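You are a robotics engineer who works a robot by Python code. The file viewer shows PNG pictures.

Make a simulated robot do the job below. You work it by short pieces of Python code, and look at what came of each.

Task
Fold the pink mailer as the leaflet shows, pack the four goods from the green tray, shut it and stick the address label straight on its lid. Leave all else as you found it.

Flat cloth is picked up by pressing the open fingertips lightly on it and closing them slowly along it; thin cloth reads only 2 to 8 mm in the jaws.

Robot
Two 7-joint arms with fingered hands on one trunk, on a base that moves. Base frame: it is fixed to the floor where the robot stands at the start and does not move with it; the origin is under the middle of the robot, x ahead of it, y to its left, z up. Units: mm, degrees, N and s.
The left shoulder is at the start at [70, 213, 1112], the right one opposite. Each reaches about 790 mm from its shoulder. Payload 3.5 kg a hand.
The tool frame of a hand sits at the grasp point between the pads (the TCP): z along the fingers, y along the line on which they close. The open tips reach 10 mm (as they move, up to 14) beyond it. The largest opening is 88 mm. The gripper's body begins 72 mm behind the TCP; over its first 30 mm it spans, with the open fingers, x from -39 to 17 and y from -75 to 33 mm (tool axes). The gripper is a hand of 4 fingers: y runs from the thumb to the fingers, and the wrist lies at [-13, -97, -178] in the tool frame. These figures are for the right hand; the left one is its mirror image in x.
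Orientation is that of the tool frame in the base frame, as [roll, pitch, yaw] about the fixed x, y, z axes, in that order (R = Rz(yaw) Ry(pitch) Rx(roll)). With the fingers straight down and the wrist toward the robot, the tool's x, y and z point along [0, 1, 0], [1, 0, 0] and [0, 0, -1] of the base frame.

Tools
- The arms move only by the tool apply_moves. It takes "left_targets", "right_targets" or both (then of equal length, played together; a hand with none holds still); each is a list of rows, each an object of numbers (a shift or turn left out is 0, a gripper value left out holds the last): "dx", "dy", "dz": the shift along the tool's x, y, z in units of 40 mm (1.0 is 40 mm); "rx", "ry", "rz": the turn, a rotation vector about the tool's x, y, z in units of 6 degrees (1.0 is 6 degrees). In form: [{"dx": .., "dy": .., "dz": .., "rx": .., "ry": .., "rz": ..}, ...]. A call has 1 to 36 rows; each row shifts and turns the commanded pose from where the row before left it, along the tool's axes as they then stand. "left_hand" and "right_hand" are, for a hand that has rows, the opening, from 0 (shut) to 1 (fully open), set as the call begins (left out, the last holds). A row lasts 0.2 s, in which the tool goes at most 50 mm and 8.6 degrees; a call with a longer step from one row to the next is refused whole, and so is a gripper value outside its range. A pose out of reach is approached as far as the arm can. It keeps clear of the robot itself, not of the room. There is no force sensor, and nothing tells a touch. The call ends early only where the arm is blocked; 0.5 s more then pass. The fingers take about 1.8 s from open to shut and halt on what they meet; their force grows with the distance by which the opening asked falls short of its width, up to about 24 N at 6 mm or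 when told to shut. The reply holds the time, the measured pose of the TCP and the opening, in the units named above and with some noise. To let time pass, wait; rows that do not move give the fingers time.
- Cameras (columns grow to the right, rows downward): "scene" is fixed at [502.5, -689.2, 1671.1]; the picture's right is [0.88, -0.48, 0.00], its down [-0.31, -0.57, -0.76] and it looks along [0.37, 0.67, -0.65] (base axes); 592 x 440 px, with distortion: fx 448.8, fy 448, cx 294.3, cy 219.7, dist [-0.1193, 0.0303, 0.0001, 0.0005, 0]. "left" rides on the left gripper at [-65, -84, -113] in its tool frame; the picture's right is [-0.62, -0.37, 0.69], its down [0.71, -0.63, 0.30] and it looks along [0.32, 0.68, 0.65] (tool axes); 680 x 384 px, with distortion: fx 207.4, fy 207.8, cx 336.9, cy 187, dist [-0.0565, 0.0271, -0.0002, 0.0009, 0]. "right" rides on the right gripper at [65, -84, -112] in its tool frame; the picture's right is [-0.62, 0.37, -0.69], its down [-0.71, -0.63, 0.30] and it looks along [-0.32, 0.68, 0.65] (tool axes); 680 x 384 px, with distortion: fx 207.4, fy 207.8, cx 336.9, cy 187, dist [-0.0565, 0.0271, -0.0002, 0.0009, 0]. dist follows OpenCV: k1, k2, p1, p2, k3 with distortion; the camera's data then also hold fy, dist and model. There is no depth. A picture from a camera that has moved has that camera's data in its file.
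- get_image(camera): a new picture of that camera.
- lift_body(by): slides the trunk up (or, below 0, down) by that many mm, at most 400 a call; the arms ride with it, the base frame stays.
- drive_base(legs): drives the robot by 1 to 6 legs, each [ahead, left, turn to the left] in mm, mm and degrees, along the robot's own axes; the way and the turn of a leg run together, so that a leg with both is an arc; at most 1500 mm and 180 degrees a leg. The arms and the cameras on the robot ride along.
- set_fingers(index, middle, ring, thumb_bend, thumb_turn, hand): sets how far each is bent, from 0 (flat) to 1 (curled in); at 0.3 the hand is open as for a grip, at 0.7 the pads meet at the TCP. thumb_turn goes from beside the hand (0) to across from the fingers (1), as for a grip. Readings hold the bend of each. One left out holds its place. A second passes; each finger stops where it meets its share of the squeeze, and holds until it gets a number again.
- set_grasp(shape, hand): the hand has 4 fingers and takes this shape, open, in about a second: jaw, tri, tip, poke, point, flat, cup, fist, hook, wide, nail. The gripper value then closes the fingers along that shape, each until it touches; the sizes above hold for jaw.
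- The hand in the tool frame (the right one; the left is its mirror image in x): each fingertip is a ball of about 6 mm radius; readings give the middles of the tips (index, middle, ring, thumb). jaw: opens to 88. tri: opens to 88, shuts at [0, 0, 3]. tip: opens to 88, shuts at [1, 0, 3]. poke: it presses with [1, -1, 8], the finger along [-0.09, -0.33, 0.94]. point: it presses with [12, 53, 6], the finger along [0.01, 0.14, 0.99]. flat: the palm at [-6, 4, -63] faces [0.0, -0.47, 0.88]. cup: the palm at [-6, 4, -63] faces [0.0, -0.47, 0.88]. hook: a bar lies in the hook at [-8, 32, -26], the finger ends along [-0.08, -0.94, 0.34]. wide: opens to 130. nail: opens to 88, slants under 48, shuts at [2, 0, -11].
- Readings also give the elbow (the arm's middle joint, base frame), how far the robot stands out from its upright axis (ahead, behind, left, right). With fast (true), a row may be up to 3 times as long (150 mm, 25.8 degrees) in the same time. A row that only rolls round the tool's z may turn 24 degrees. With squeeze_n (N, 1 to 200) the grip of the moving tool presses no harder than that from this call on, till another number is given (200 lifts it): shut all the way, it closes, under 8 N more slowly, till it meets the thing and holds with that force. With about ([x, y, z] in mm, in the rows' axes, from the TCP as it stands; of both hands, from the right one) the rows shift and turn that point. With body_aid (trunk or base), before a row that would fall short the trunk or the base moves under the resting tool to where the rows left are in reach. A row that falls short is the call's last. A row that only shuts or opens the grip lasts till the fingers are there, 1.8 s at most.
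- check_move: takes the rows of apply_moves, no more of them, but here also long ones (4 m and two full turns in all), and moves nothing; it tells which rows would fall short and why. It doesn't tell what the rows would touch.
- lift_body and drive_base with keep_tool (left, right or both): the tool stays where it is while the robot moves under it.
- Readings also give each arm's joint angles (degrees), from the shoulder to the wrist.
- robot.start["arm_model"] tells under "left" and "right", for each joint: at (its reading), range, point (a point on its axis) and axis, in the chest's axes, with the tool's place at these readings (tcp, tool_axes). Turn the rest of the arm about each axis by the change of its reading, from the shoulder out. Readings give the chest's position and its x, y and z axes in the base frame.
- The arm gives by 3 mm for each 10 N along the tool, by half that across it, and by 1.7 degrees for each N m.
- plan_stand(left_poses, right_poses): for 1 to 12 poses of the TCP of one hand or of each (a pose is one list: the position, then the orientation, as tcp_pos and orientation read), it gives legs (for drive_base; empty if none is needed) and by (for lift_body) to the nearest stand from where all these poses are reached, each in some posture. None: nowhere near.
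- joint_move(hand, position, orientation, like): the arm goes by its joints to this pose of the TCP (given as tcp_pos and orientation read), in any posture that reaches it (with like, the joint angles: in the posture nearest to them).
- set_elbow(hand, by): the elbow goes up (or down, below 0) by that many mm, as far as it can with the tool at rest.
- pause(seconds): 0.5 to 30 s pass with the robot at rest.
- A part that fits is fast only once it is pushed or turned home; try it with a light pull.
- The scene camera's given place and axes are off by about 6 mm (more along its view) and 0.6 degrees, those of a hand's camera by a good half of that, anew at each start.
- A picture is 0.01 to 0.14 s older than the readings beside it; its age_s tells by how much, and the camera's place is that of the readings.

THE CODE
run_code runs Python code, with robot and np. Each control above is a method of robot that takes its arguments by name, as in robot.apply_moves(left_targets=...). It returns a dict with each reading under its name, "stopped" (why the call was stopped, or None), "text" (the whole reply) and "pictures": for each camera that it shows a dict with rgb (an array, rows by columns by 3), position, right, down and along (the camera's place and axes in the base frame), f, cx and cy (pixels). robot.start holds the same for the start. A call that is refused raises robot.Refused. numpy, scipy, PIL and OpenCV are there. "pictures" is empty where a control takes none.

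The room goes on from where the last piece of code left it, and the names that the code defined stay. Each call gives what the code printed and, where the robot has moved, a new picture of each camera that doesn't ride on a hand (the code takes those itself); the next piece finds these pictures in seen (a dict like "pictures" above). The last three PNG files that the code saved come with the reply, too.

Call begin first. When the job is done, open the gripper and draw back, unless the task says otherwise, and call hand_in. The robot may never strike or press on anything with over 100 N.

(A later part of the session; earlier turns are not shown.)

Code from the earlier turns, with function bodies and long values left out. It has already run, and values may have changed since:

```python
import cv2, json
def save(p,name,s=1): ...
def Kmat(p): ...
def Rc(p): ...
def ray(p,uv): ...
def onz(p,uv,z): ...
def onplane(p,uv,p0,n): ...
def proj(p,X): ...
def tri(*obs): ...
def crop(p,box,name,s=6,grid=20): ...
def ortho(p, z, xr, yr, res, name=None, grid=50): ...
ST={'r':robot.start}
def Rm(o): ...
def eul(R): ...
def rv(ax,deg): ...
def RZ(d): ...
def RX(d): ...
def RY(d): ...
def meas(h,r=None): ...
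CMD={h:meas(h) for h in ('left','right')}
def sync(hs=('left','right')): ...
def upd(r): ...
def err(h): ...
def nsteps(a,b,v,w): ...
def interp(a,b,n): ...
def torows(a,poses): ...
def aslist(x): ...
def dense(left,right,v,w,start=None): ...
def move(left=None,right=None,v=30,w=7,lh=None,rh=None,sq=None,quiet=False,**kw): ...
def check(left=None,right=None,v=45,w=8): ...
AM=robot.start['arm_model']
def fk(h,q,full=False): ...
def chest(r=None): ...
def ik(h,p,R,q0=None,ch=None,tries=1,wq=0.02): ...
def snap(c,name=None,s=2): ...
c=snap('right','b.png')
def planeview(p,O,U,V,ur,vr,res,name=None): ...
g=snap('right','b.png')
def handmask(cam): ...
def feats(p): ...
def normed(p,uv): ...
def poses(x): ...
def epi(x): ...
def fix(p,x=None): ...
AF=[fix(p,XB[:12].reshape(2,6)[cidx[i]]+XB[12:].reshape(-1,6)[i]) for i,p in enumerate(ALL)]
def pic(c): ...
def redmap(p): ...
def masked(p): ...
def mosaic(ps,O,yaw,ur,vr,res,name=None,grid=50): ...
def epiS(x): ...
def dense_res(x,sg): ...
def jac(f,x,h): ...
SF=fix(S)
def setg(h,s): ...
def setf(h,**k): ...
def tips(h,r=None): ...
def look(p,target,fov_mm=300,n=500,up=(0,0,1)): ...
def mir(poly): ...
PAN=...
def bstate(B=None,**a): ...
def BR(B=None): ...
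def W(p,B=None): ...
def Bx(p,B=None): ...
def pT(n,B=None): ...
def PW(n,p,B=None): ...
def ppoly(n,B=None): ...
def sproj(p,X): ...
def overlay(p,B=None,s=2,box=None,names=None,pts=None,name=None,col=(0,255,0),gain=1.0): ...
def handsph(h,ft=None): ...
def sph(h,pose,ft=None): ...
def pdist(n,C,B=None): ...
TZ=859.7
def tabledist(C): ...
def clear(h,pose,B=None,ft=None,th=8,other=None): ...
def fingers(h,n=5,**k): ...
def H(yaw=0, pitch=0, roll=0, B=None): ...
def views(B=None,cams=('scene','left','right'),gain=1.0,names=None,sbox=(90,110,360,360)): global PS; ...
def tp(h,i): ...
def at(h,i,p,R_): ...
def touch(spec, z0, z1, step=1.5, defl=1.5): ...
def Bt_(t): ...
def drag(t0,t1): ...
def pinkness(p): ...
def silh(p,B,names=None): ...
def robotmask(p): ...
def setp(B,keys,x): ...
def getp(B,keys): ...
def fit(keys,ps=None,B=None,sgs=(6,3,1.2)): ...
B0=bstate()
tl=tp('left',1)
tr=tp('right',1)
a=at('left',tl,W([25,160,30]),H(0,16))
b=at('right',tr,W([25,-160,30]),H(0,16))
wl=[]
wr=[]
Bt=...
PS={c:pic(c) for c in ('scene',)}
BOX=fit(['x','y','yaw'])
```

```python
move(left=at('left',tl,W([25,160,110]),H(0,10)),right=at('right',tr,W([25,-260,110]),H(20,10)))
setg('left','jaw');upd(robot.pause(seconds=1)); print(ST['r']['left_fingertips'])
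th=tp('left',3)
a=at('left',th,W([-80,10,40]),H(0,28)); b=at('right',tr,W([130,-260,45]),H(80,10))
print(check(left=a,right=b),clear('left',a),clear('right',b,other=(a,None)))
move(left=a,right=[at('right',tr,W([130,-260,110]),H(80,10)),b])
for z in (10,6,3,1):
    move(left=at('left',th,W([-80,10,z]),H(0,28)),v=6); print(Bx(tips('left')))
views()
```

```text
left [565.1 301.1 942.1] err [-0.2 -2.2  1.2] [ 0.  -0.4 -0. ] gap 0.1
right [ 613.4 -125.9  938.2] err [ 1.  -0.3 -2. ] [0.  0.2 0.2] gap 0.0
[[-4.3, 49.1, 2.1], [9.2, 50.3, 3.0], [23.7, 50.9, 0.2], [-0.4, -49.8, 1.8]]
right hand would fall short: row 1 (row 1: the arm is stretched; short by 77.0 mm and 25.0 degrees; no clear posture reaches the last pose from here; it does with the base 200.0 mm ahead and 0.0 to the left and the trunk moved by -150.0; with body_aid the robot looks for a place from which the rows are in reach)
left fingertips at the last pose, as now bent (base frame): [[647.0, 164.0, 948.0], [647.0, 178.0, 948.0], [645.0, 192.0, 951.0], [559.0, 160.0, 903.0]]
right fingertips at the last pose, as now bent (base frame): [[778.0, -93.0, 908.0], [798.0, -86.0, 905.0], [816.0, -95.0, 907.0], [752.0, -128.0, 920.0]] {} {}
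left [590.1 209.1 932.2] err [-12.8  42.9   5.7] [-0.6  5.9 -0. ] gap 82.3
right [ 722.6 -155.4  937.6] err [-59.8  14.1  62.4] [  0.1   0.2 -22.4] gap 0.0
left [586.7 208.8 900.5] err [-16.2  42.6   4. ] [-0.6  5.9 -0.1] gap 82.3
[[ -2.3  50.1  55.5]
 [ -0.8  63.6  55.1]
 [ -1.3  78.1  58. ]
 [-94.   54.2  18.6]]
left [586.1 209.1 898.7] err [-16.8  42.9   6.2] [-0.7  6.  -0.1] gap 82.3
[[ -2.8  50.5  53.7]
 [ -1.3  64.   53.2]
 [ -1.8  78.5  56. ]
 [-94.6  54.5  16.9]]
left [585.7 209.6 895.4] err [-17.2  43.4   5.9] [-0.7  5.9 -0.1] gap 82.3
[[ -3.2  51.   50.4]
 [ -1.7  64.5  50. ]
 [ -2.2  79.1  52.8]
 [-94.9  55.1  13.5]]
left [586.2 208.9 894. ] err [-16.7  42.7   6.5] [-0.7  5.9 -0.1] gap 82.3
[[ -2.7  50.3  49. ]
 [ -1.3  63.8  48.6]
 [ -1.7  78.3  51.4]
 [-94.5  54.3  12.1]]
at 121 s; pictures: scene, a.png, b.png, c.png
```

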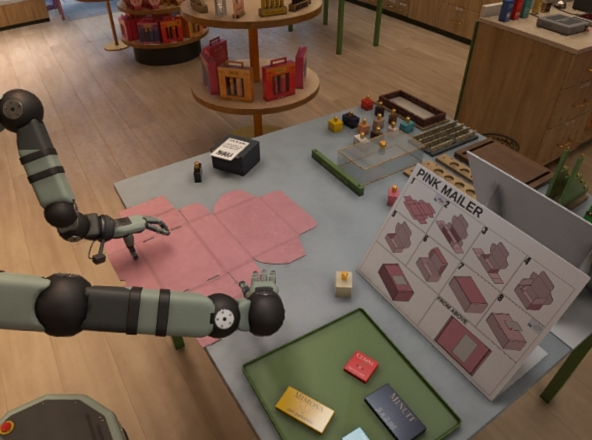

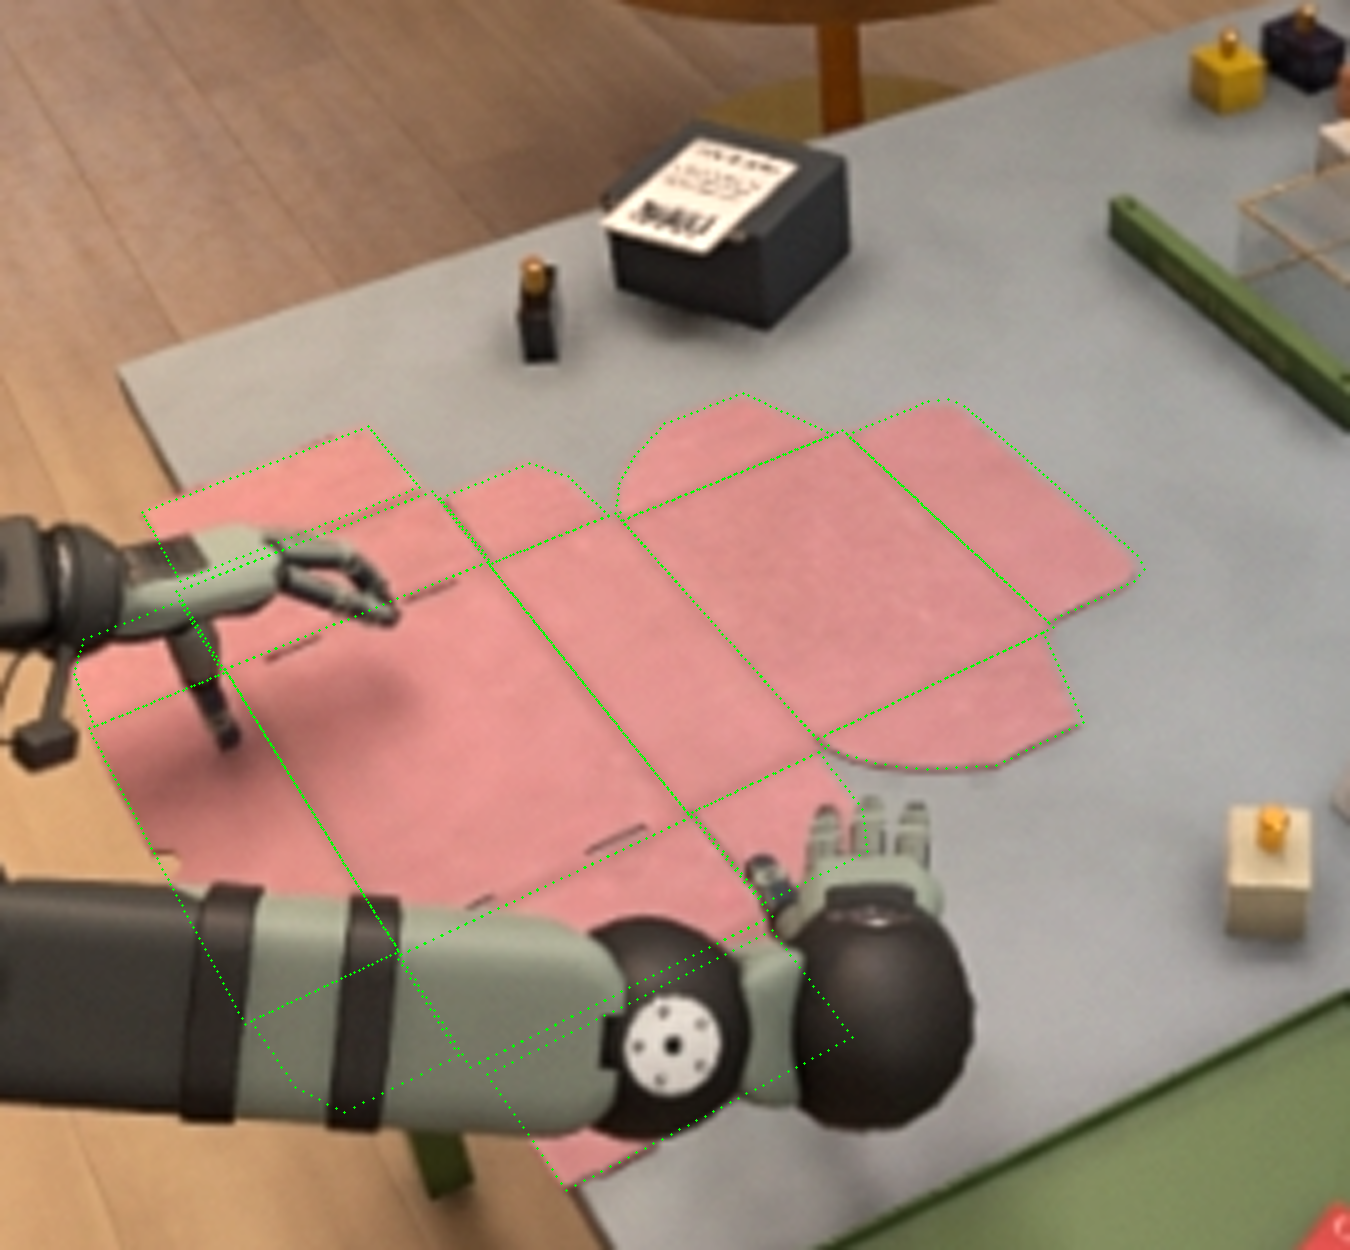

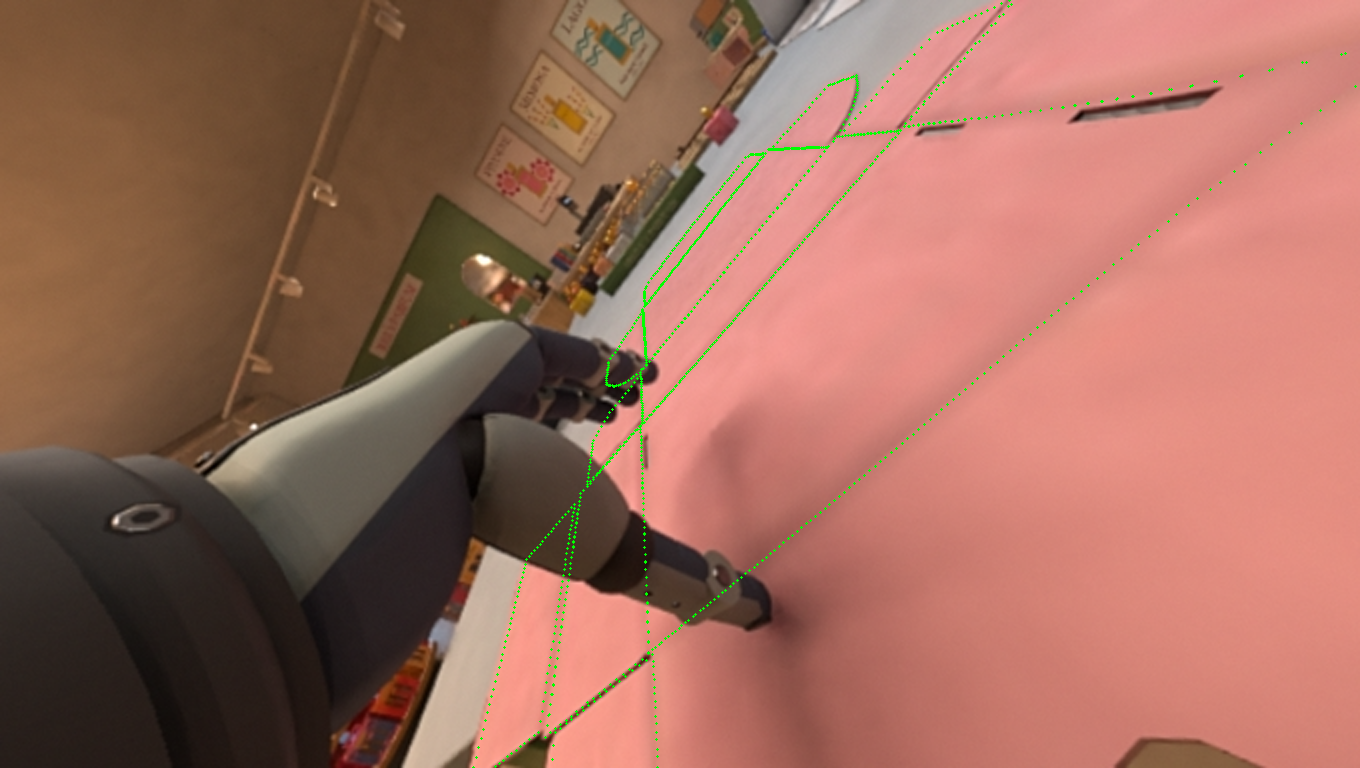

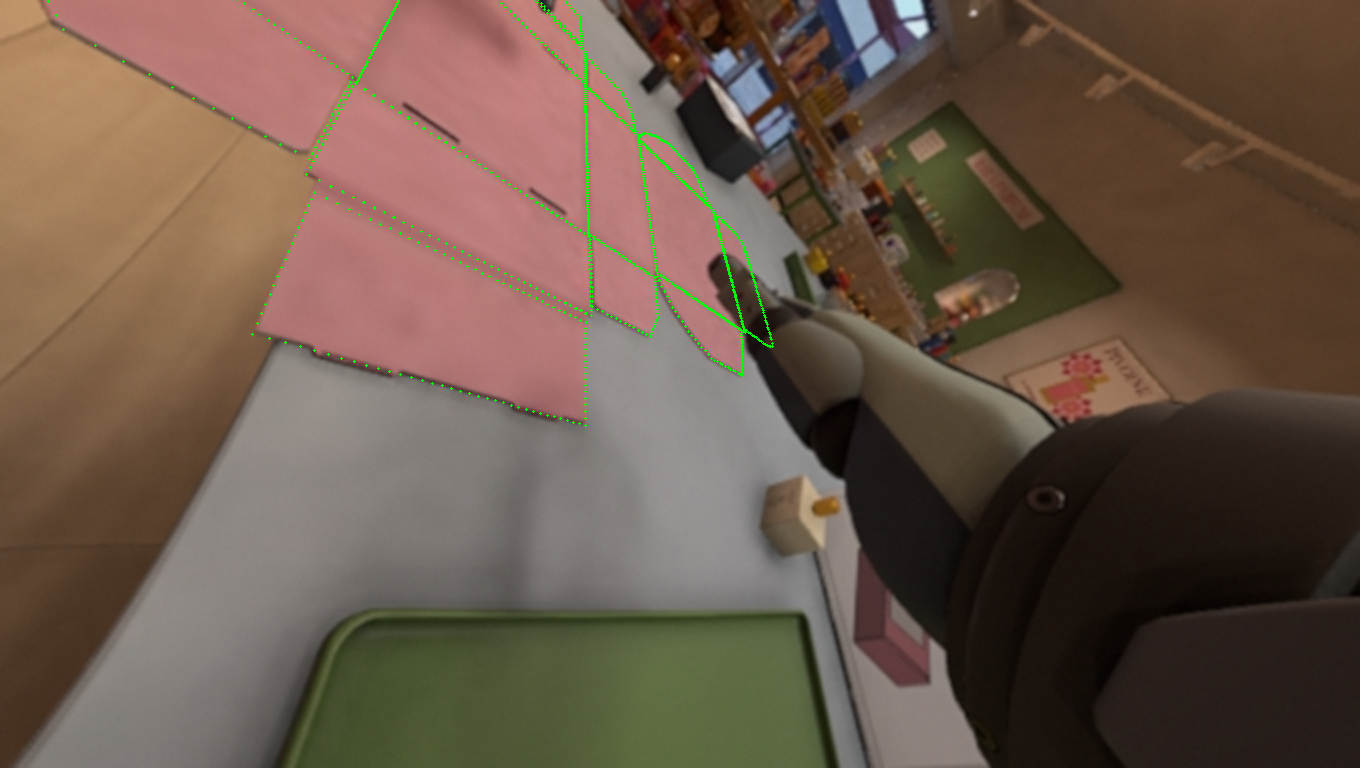

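```python
sync()
def move(left=None,right=None,v=30,w=7,lh=None,rh=None,sq=None,quiet=False,tol=9,pre=True,**kw):
    out=dense(left,right,v,w); N=len(next(iter(out.values())))
    for i in range(0,N,36):
        a={h+'_targets':torows(CMD[h],out[h][i:i+36]) for h in out}
        if pre:
            t=robot.check_move(**a)['text']
            if 'every row is in reach' not in t: raise RuntimeError(t[:500])
        a.update(kw)
        if lh is not None and 'left' in out: a['left_hand']=lh
        if rh is not None and 'right' in out: a['right_hand']=rh
        if sq is not None: a['squeeze_n']=sq
        r=upd(robot.apply_moves(**a))
        for h in out: CMD[h]=out[h][i:i+36][-1]
        bad=[h for h in out if np.linalg.norm(err(h)[0])>tol or np.linalg.norm(err(h)[1])>4]
        if r.get('stopped') or bad:
            print(r['text'][:500]); print([(h,err(h)) for h in out]); sync(list(out)); raise RuntimeError('stopped')
    if not quiet:
        for h in out: print(h,meas(h)[0],'err',*err(h),'gap',r[h+'_finger_gap'])
    return r
move(left=at('left',th,W([-60,60,100]),H(0,15)),right=at('right',tr,W([60,-260,130]),H(45,10)))
def standch(x,y,hd,z): return np.array([x,y,z],float)+RZ(hd)@[4,0,0],RZ(hd)
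def evalstand(st,poses,verbose=False):
    ch=standch(*st); worst=99; q={h:np.array(ST['r'][h+'_joint angles']) for h in ('left','right')}
    for h,(p,R_) in poses:
        qq,e=ik(h,p,R_,q[h],ch,wq=.01); rg=np.array(AM[h]['range']); m=np.minimum(qq-rg[:,0],rg[:,1]-qq); m[3]=min(qq[3]-20,144-qq[3])
        if verbose: print(h,qq,round(e,1),round(m.min()))
        worst=min(worst,m.min() if e<1 else -e); q[h]=qq
    return worst
poses=[('left',at('left',th,W([-80,10,1]),H(0,28))),('left',at('left',th,W([-80,10,6]),H(0,0))),
 ('right',at('right',tr,W([200,-190,10]),H(75,12))),('right',at('right',tr,W([200,-100,20]),H(75,12))),
 ('right',at('right',tr,W([130,-70,60]),H(90,0))),('right',at('right',tr,W([50,-70,110]),H(110,0)))]
for st in [(200,100,4,1200),(200,50,15,1200),(200,0,25,1200),(230,0,25,1200),(200,0,25,1120),(230,-50,35,1200),(230,-50,25,1150),(180,-50,35,1150)]:
    print(st,round(evalstand(st,poses),1))
```

```text
left [621.7 218.5 976. ] err [-0.4  0.1 -0.1] [-0.1  0.1 -0. ] gap 82.3
right [ 664.3 -151.7  963.2] err [-2.8  1.4  3. ] [0.3 0.  0.4] gap 0.0
(200, 100, 4, 1200) -34.6
(200, 50, 15, 1200) -20.5
(200, 0, 25, 1200) 23.6
(230, 0, 25, 1200) 17.0
(200, 0, 25, 1120) 1.0
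(230, -50, 35, 1200) 1.0
(230, -50, 25, 1150) 8.5
(180, -50, 35, 1150) 5.3
at 122 s; pictures: scene
```

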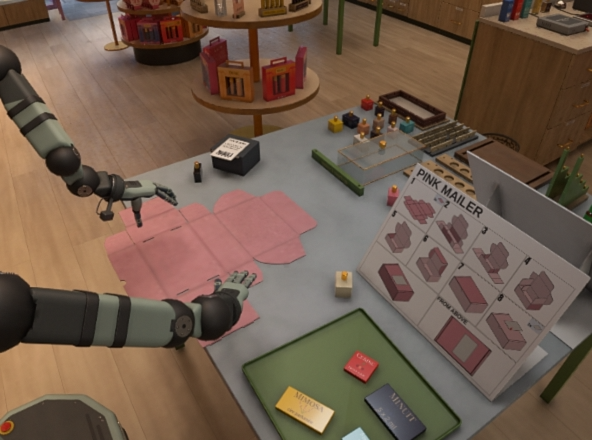

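```python
def drive_to(x,y,hd,keep=None,z=None):
    X,Y,Hd=ST['r']['robot x, y, heading']; kw={'keep_tool':keep} if keep else {}
    dth=np.radians(hd-Hd); d=RZ(-Hd)@[x-X,y-Y,0]
    if abs(dth)>1e-3:
        A=np.array([[np.sin(dth),np.cos(dth)-1],[1-np.cos(dth),np.sin(dth)]])/dth; d=np.linalg.solve(A,d[:2])
    if np.hypot(d[0],d[1])>2 or abs(hd-Hd)>.5:
        r=upd(robot.drive_base(legs=[[float(d[0]),float(d[1]),float(hd-Hd)]],**kw))
    if z is not None and abs(z-ST['r']['chest position'][2])>5:
        r=upd(robot.lift_body(by=float(z-ST['r']['chest position'][2]),**kw))
    r=ST['r']; print(r['text'].split('time:')[0],r['robot x, y, heading'],r['chest position'],[ (h,meas(h)[0]-CMD[h][0]) for h in CMD]); sync()
drive_to(200,0,25,'both',1200)
print(ST['r']['text'])
```

```text
[204.8, 1.4, 24.9] [207.6, 1.8, 1201.0] [('left', array([-0.3,  0.2, -0. ])), ('right', array([-3.2,  3.2,  1.9]))]
time: 128.5
left_tcp_pos: [621.8, 218.6, 976.1]
left_orientation: [165.0, 0.1, 96.1]
left_finger_gap: 82.3
left_shape: jaw
left_bend: [0.3, 0.3, 0.3, 0.35, 0.97]
left_fingertips: [[-4.3, 49.1, 2.1], [9.2, 50.3, 3.0], [23.7, 50.9, 0.2], [-0.4, -49.8, 1.8]]
left_joint angles: [131.3, 2.3, 38.7, 127.1, 31.7, 41.6, 2.3]
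left_elbow: [397.6, 319.4, 1375.0]
right_tcp_pos: [663.9, -149.9, 962.1]
right_orientation: [170.3, 0.0, 141.0]
right_finger_gap: 0.0
right_shape: flat
right_bend: [0.0, 0.01, 0.0, 0.7, 0.0]
right_fingertips: [[10.0, 80.9, -20.5], [-8.8, 89.2, -15.4], [-27.5, 82.1, -19.7], [34.0, 46.7, -39.1]]
right_joint angles: [169.9, 46.5, -48.9, 137.8, -27.2, 3.5, -89.0]
right_elbow: [502.0, -348.4, 1383.3]
trunk travel left (down, up): [-763.0, 77.0]
robot x, y, heading: [204.8, 1.4, 24.9]
stands out: [533.0, 265.0, 279.0, 516.0]
chest position: [207.6, 1.8, 1201.0]
chest axes: [[0.9068, 0.4215, -0.0023], [-0.4215, 0.9068, 0.0014], [0.0027, -0.0003, 1.0]]
at 129 s; pictures: scene
```

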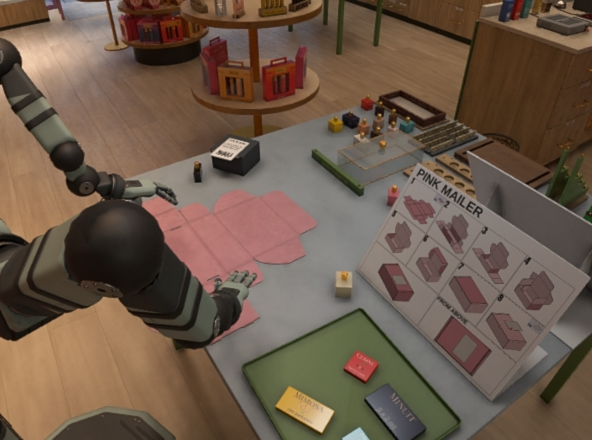

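```python
a=at('left',th,W([-80,10,30]),H(0,28)); b=at('right',tr,W([190,-215,40]),H(75,10))
print(clear('left',a),clear('right',b,other=(a,None)))
move(left=a,right=[at('right',tr,W([190,-215,100]),H(75,10)),b])
for z in (10,6,3,1):
    move(left=at('left',th,W([-80,10,z]),H(0,28)),v=6); print(Bx(tips('left'))[3])
views()
```

```text
{} {}
left [603.7 166.3 914.8] err [ 0.8  0.1 -1.7] [ 0.2  0.2 -0. ] gap 82.3
right [ 829.3 -118.7  870.2] err [-0.7 -1.8  0. ] [-0.1  0.  -0.1] gap 0.0
left [605.5 167.4 896.2] err [ 2.6  1.2 -0.3] [ 0.2  0.1 -0. ] gap 82.3
[-77.3  11.1   9.8]
left [604.2 165.8 893.6] err [ 1.3 -0.4  1.1] [ 0.1  0.2 -0. ] gap 82.3
[-79.3  10.4   7.6]
left [604.2 166.2 889. ] err [ 1.3  0.  -0.5] [0.2 0.4 0.1] gap 81.6
[-79.9  10.    3.4]
left [603.8 166.2 889. ] err [0.9 0.  1.5] [ 0.   0.7 -0. ] gap 79.5
[-78.2   9.8   4.5]
at 138 s; pictures: scene, a.png, b.png, c.png
```

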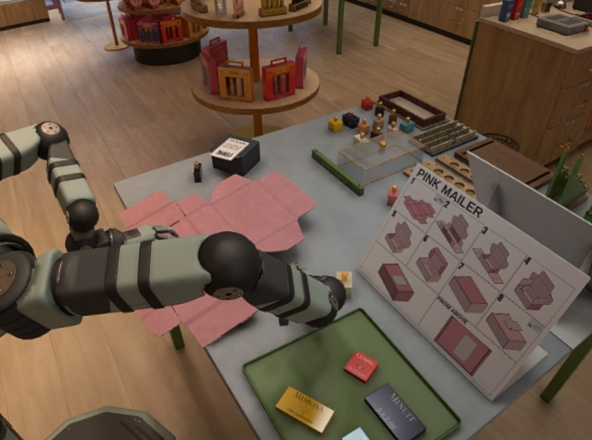

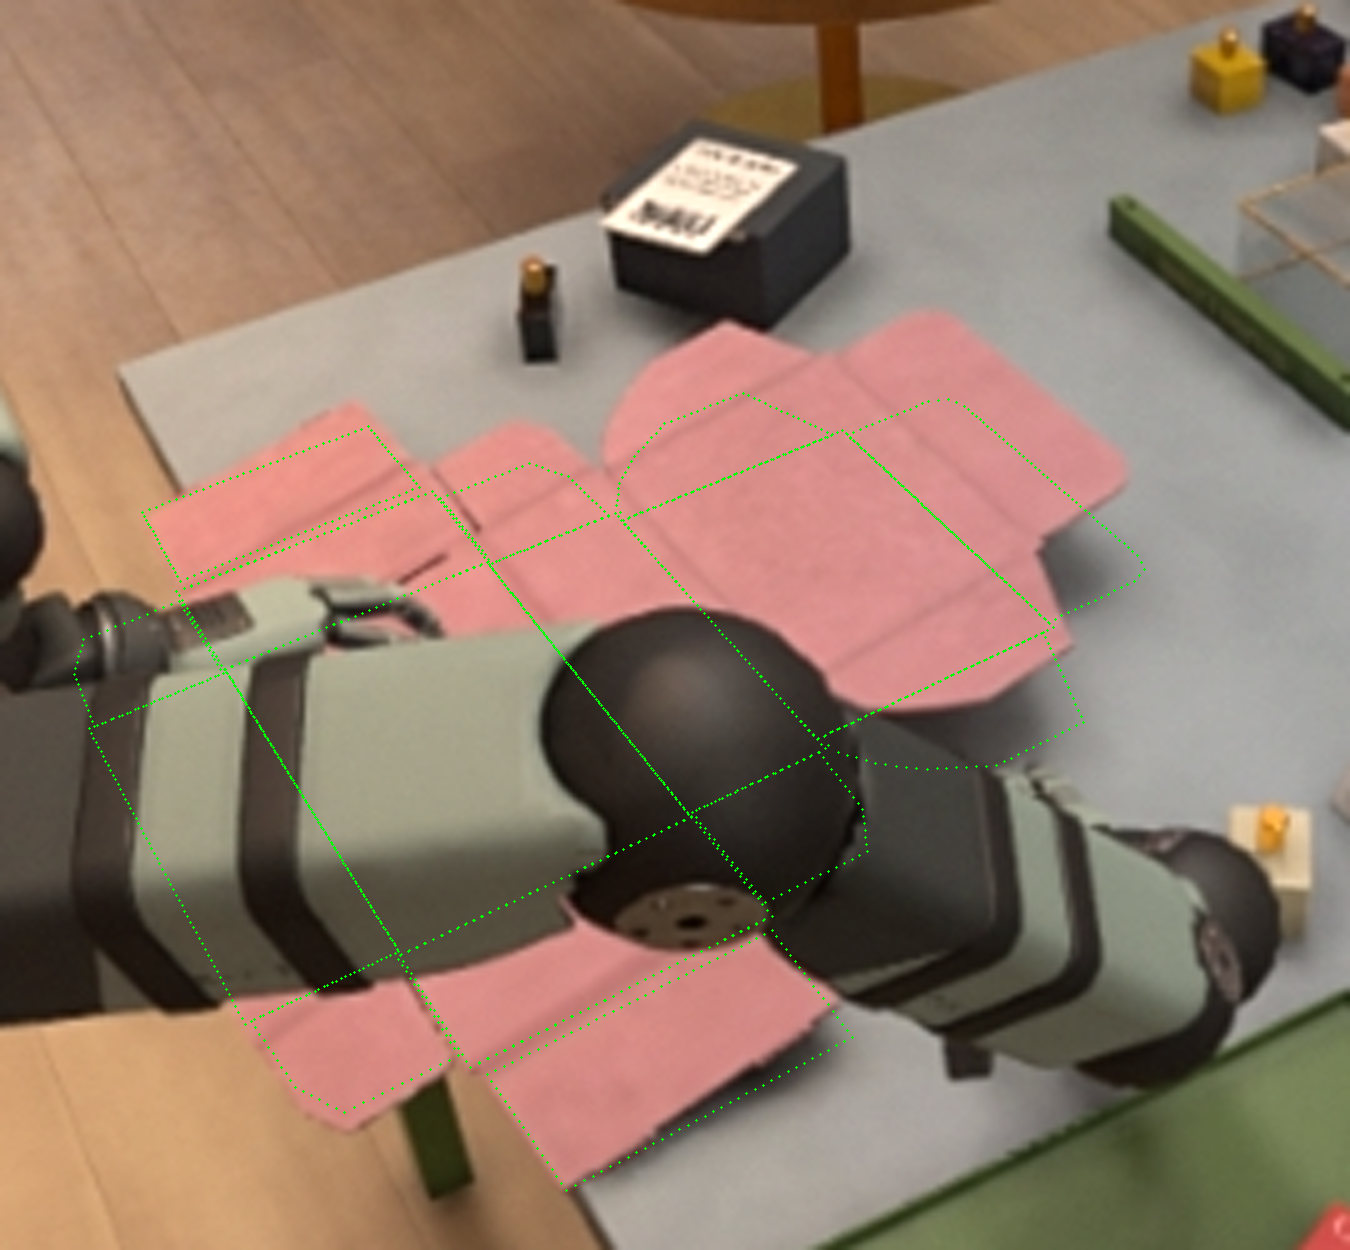

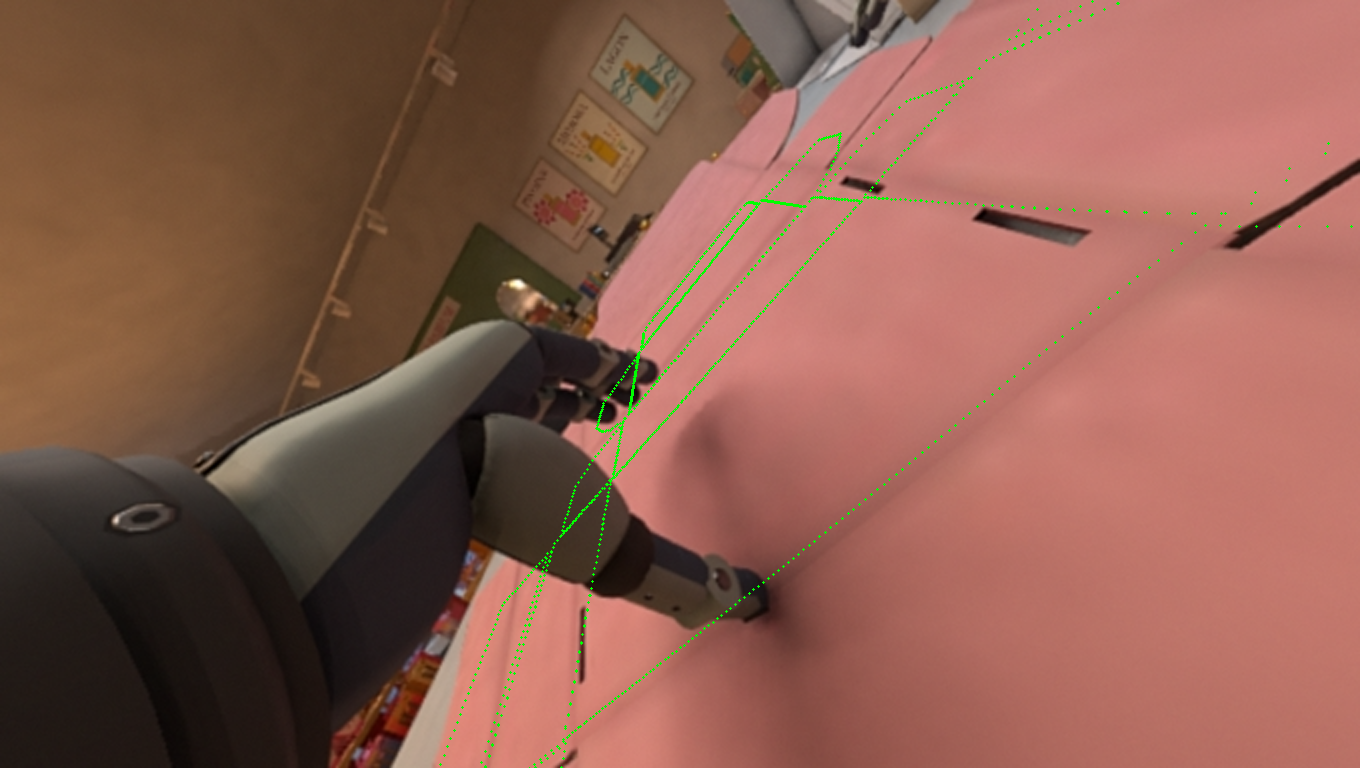

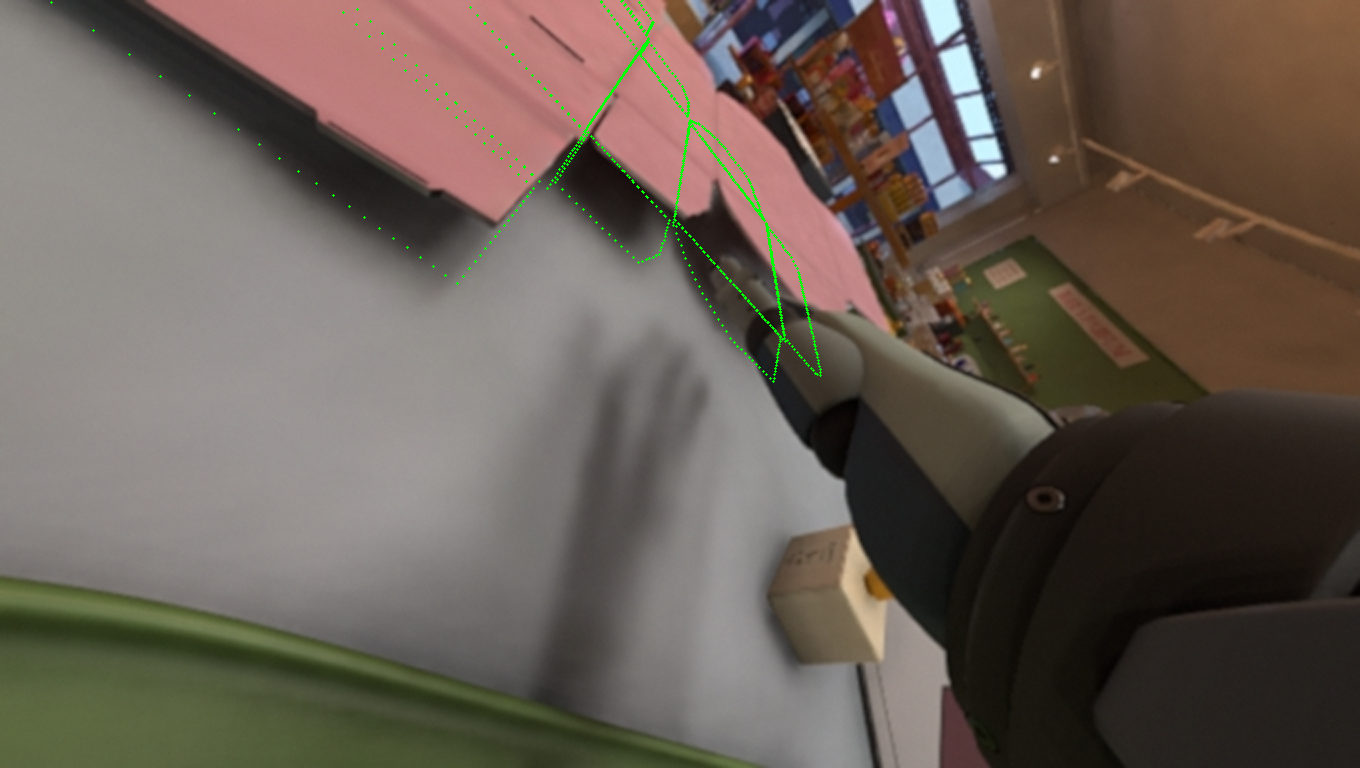

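```python
EDGE=np.array([585,150,TZ]);EAX=RZ(3.7)@[0,-1,0]
FLAT=bstate()
def tilted(B,deg):
    q=bstate(B); T=rv(EAX,deg); q['tilt']=T; q['O']=EDGE+T@(B['O']-EDGE); return q
def fitf(make,x,h,ps=None,sgs=(6,3,1.2)):
    ps=ps or list(PS.values()); D=[(p,pinkness(p),robotmask(p)) for p in ps]; x=np.array(x,float);h=np.array(h,float)
    for sg in sgs:
        def f(x):
            Bb=make(x); return np.concatenate([cv2.GaussianBlur(((silh(p,Bb)-k)*m).astype('f'),(0,0),sg)[::2,::2].ravel() for p,k,m in D])
        for it in range(5):
            J=jac(f,x,h); r=f(x); dx=np.linalg.solve(J.T@J+np.eye(len(x))*.02,-J.T@r); x=x+np.clip(dx,-12,12)
            if abs(dx).max()<.1: break
    print(x); return make(x)
Bt=fitf(lambda x:tilted(bstate(FLAT,back=x[1],lid=x[2],front=x[3]),x[0]),[9,0,0,0],[.3,.5,.5,1])
views(Bt)
```

```text
[11.3 -2.2  0.1 -0.9]
at 141 s; pictures: a.png, b.png, c.png
```

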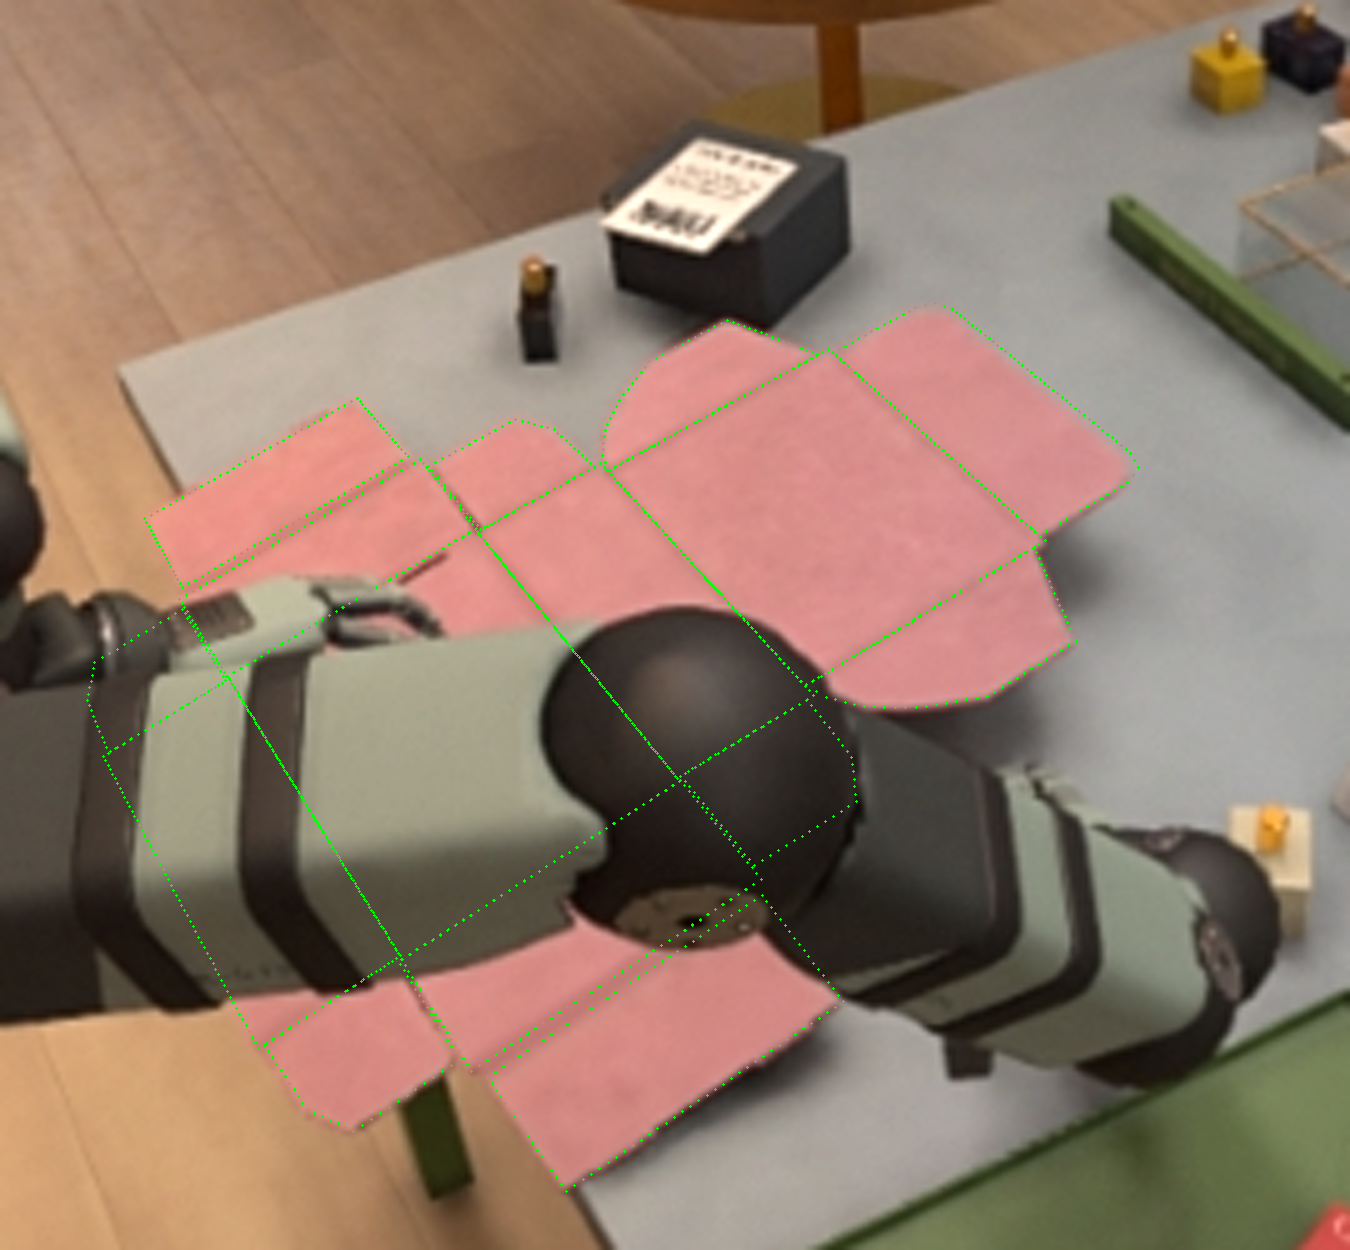

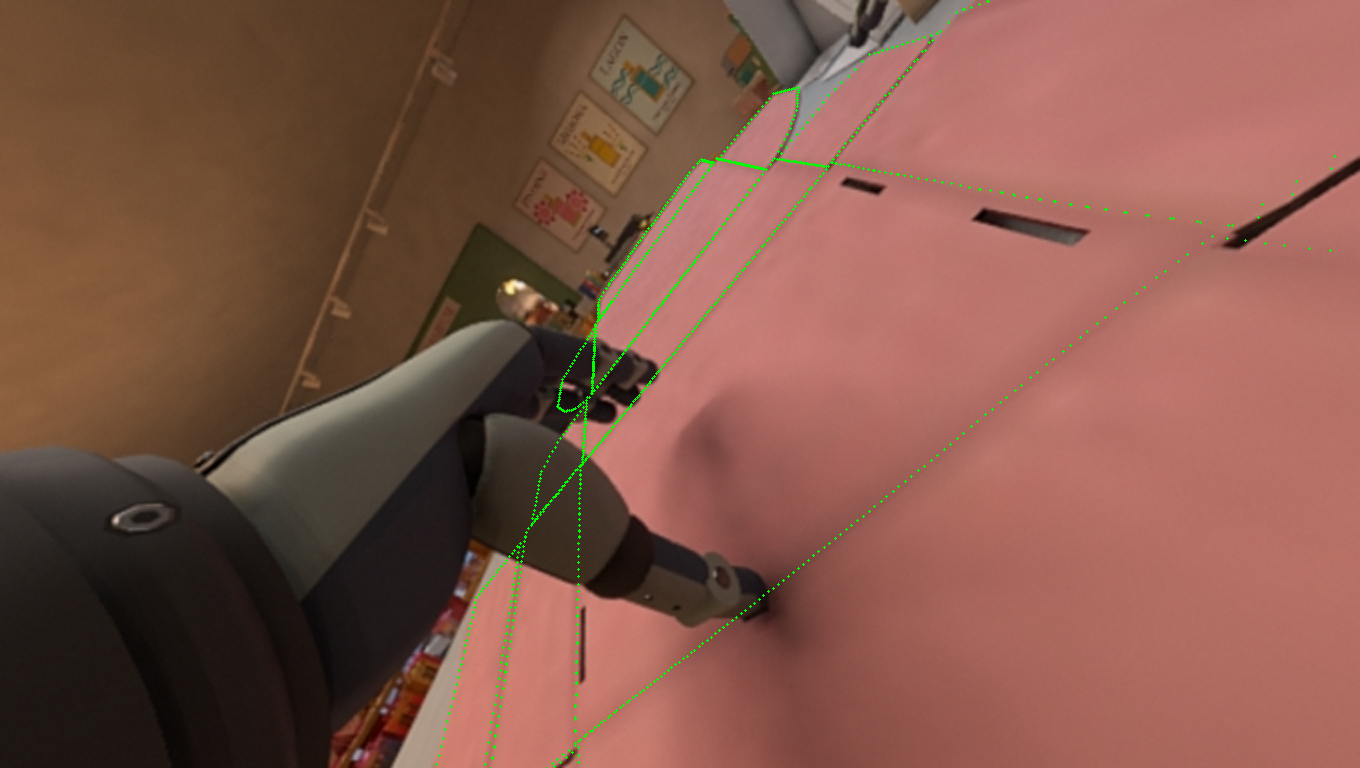

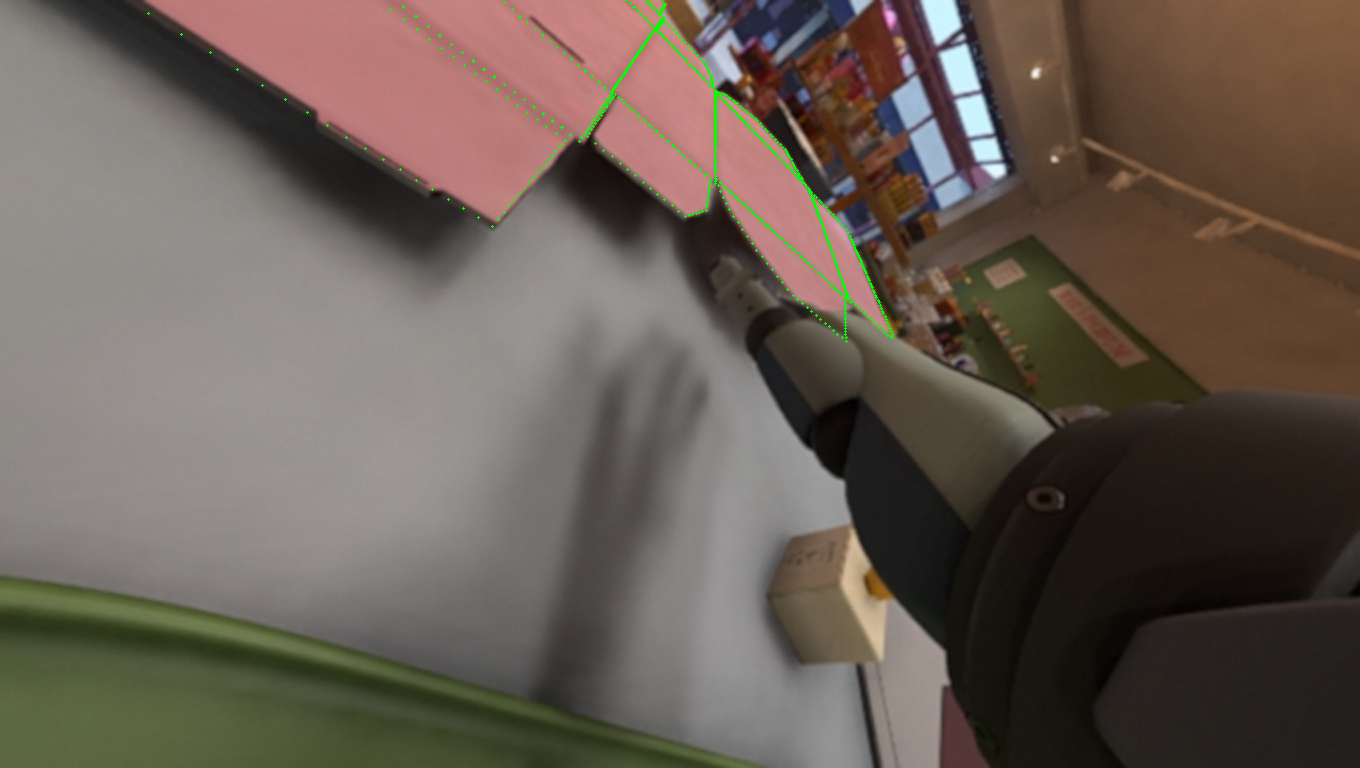

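```python
gF=fix(g);cF=fix(c) if isinstance(c,dict) else None
print('cream cap',tri((SF,(862/2.5,686/2.5)),(gF,(232/2,374/2))))
v=AF[2+7+2*2]; print(v['cam'],v['position'])
v4=AF[2+7+2*4]
print('black cap',tri((SF,(196.2,162.5)),(v,(370,1085-768)),(v4,(355,578-384))))
print('black foot',onz(SF,(194.5,181.5),860),onz(SF,(200.8,181.5),860))
print('printer',onz(SF,(243,175),860),onz(SF,(259.5,160),860),onz(SF,(212.5,167.5),860))
print('cream foot',onz(SF,(335.5,296.5),860),onz(SF,(351.5,297),860))
```

```text
cream cap (array([ 947.6, -132.6,  912.3]), [0.1, 0.1])
left [ 598.7  460.3 1136.9]
black cap (array([807.2, 481.1, 913.7]), [3.1, 1.5, 2.0])
black foot [790.  466.6 860. ] [807.4 456.6 860. ]
printer [937.8 423.8 860. ] [1022.3  478.3  860. ] [868.5 513.7 860. ]
cream foot [ 920.2 -141.5  860. ] [ 951.8 -161.2  860. ]
at 141 s; pictures: none, as the robot has not moved
```

```python
OBS={'blackbottle':([807,480,860],[807,480,892],28),'cream':([947,-133,860],[947,-133,888],30),'printer':([945,495,870],[985,540,870],75)}
BOX=FLAT
tr=tp('right',1)
def backpose(th_,d=118,l=-80):
    yaw=np.interp(th_,[15,45,70,100,130],[85,100,108,106,100]); pitch=np.interp(th_,[15,30,45,130],[16,22,28,22]); roll=np.interp(th_,[15,45,70,130],[0,10,25,25])
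    B=bstate(back=th_); p=PW('lid',[77+d,l,-2-7],B); return at('right',tr,p,H(yaw,pitch,-roll)),B
for t in [20,30,45,60,75,90,105,120,130]:
    a,B=backpose(t); print(t,Bx(a[0]+a[1]@tr),clear('right',a,B,th=10),ik('right',*a)[0],round(ik('right',*a)[1],1))
move(left=at('left',th,W([-80,10,-1.5]),H(0,28)),v=4); print(Bx(tips('left')))
move(right=[at('right',tr,W([195,-215,12]),H(82,16)),at('right',tr,W([195,-150,11]),H(82,16))],v=12)
PS={c:pic(c) for c in ('scene','left','right')}
Bt=fitf(lambda x:tilted(bstate(FLAT,back=x[1]),x[0]),[14,-2],[.3,.5])
print(clear('right',at('right',tr,W([195,-90,11]),H(85,16)),Bt))
views(Bt,('scene','right'))
```

```text
20 [191.  -80.   31.9] {'lid': ('middle', -7.3), 'beR': ('thumb', 8.7), 'duR': ('ring', -5.7)} [ 88.   36.6  24.4  53.3 -41.3 -40.3 -77.5] 0.0
30 [183.7 -80.   51.2] {'lid': ('middle', -7.9), 'duR': ('ring1', -9.1)} [ 85.6  38.3  29.4  50.9 -44.1 -44.7 -80.7] 0.0
45 [166.8 -80.   77.1] {'lid': ('middle', -4.9), 'duR': ('palm', -12.2)} [ 81.4  40.6  38.6  48.8 -47.1 -51.5 -85.5] 0.0
60 [143.8 -80.   97.7] {'lid': ('middle', -3.6), 'duR': ('palm', -8.7)} [ 94.3  41.1  19.8  63.7 -54.4 -37.6 -91.4] 0.0
75 [116.2 -80.  111.6] {'lid': ('middle', -2.2), 'duR': ('palm', -5.4)} [ 104.    42.1   10.7   78.2  -53.7  -29.8 -102.1] 0.0
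90 [ 86. -80. 118.] {'lid': ('middle', -0.7), 'duR': ('palm', -6.5)} [ 112.3   43.2    4.5   91.5  -50.   -24.7 -109.1] 0.0
105 [ 55.2 -80.  116.3] {'lid': ('middle', 0.8), 'duR': ('palm', -8.3)} [ 117.8   44.3   -0.   102.8  -47.   -19.1 -115.8] 0.0
120 [ 25.8 -80.  106.7] {'lid': ('index', -0.1), 'duR': ('palm', -10.8)} [ 120.3   45.9   -3.2  112.8  -44.9  -11.8 -122.7] 0.0
130 [  8.  -80.   96.2] {'lid': ('index', -2.2), 'duR': ('palm', -12.9)} [ 119.8   47.1   -4.1  117.9  -44.4   -7.  -127.3] 0.0
left [604.4 167.5 885.5] err [1.5 1.3 0.5] [ 0.1  0.5 -0.1] gap 79.8
[[  9.3   7.1  44.8]
 [ 10.8  20.6  44.6]
 [ 10.   35.1  47.4]
 [-77.4  11.1   0.8]]
right [840.  -51.8 834. ] err [ 1.3 -1.6  0.9] [ 0.1 -0.2 -0. ] gap 0.0
[12.5  6. ]
{'table': ('middle', 6.8)}
at 152 s; pictures: scene, a.png, b.png
```

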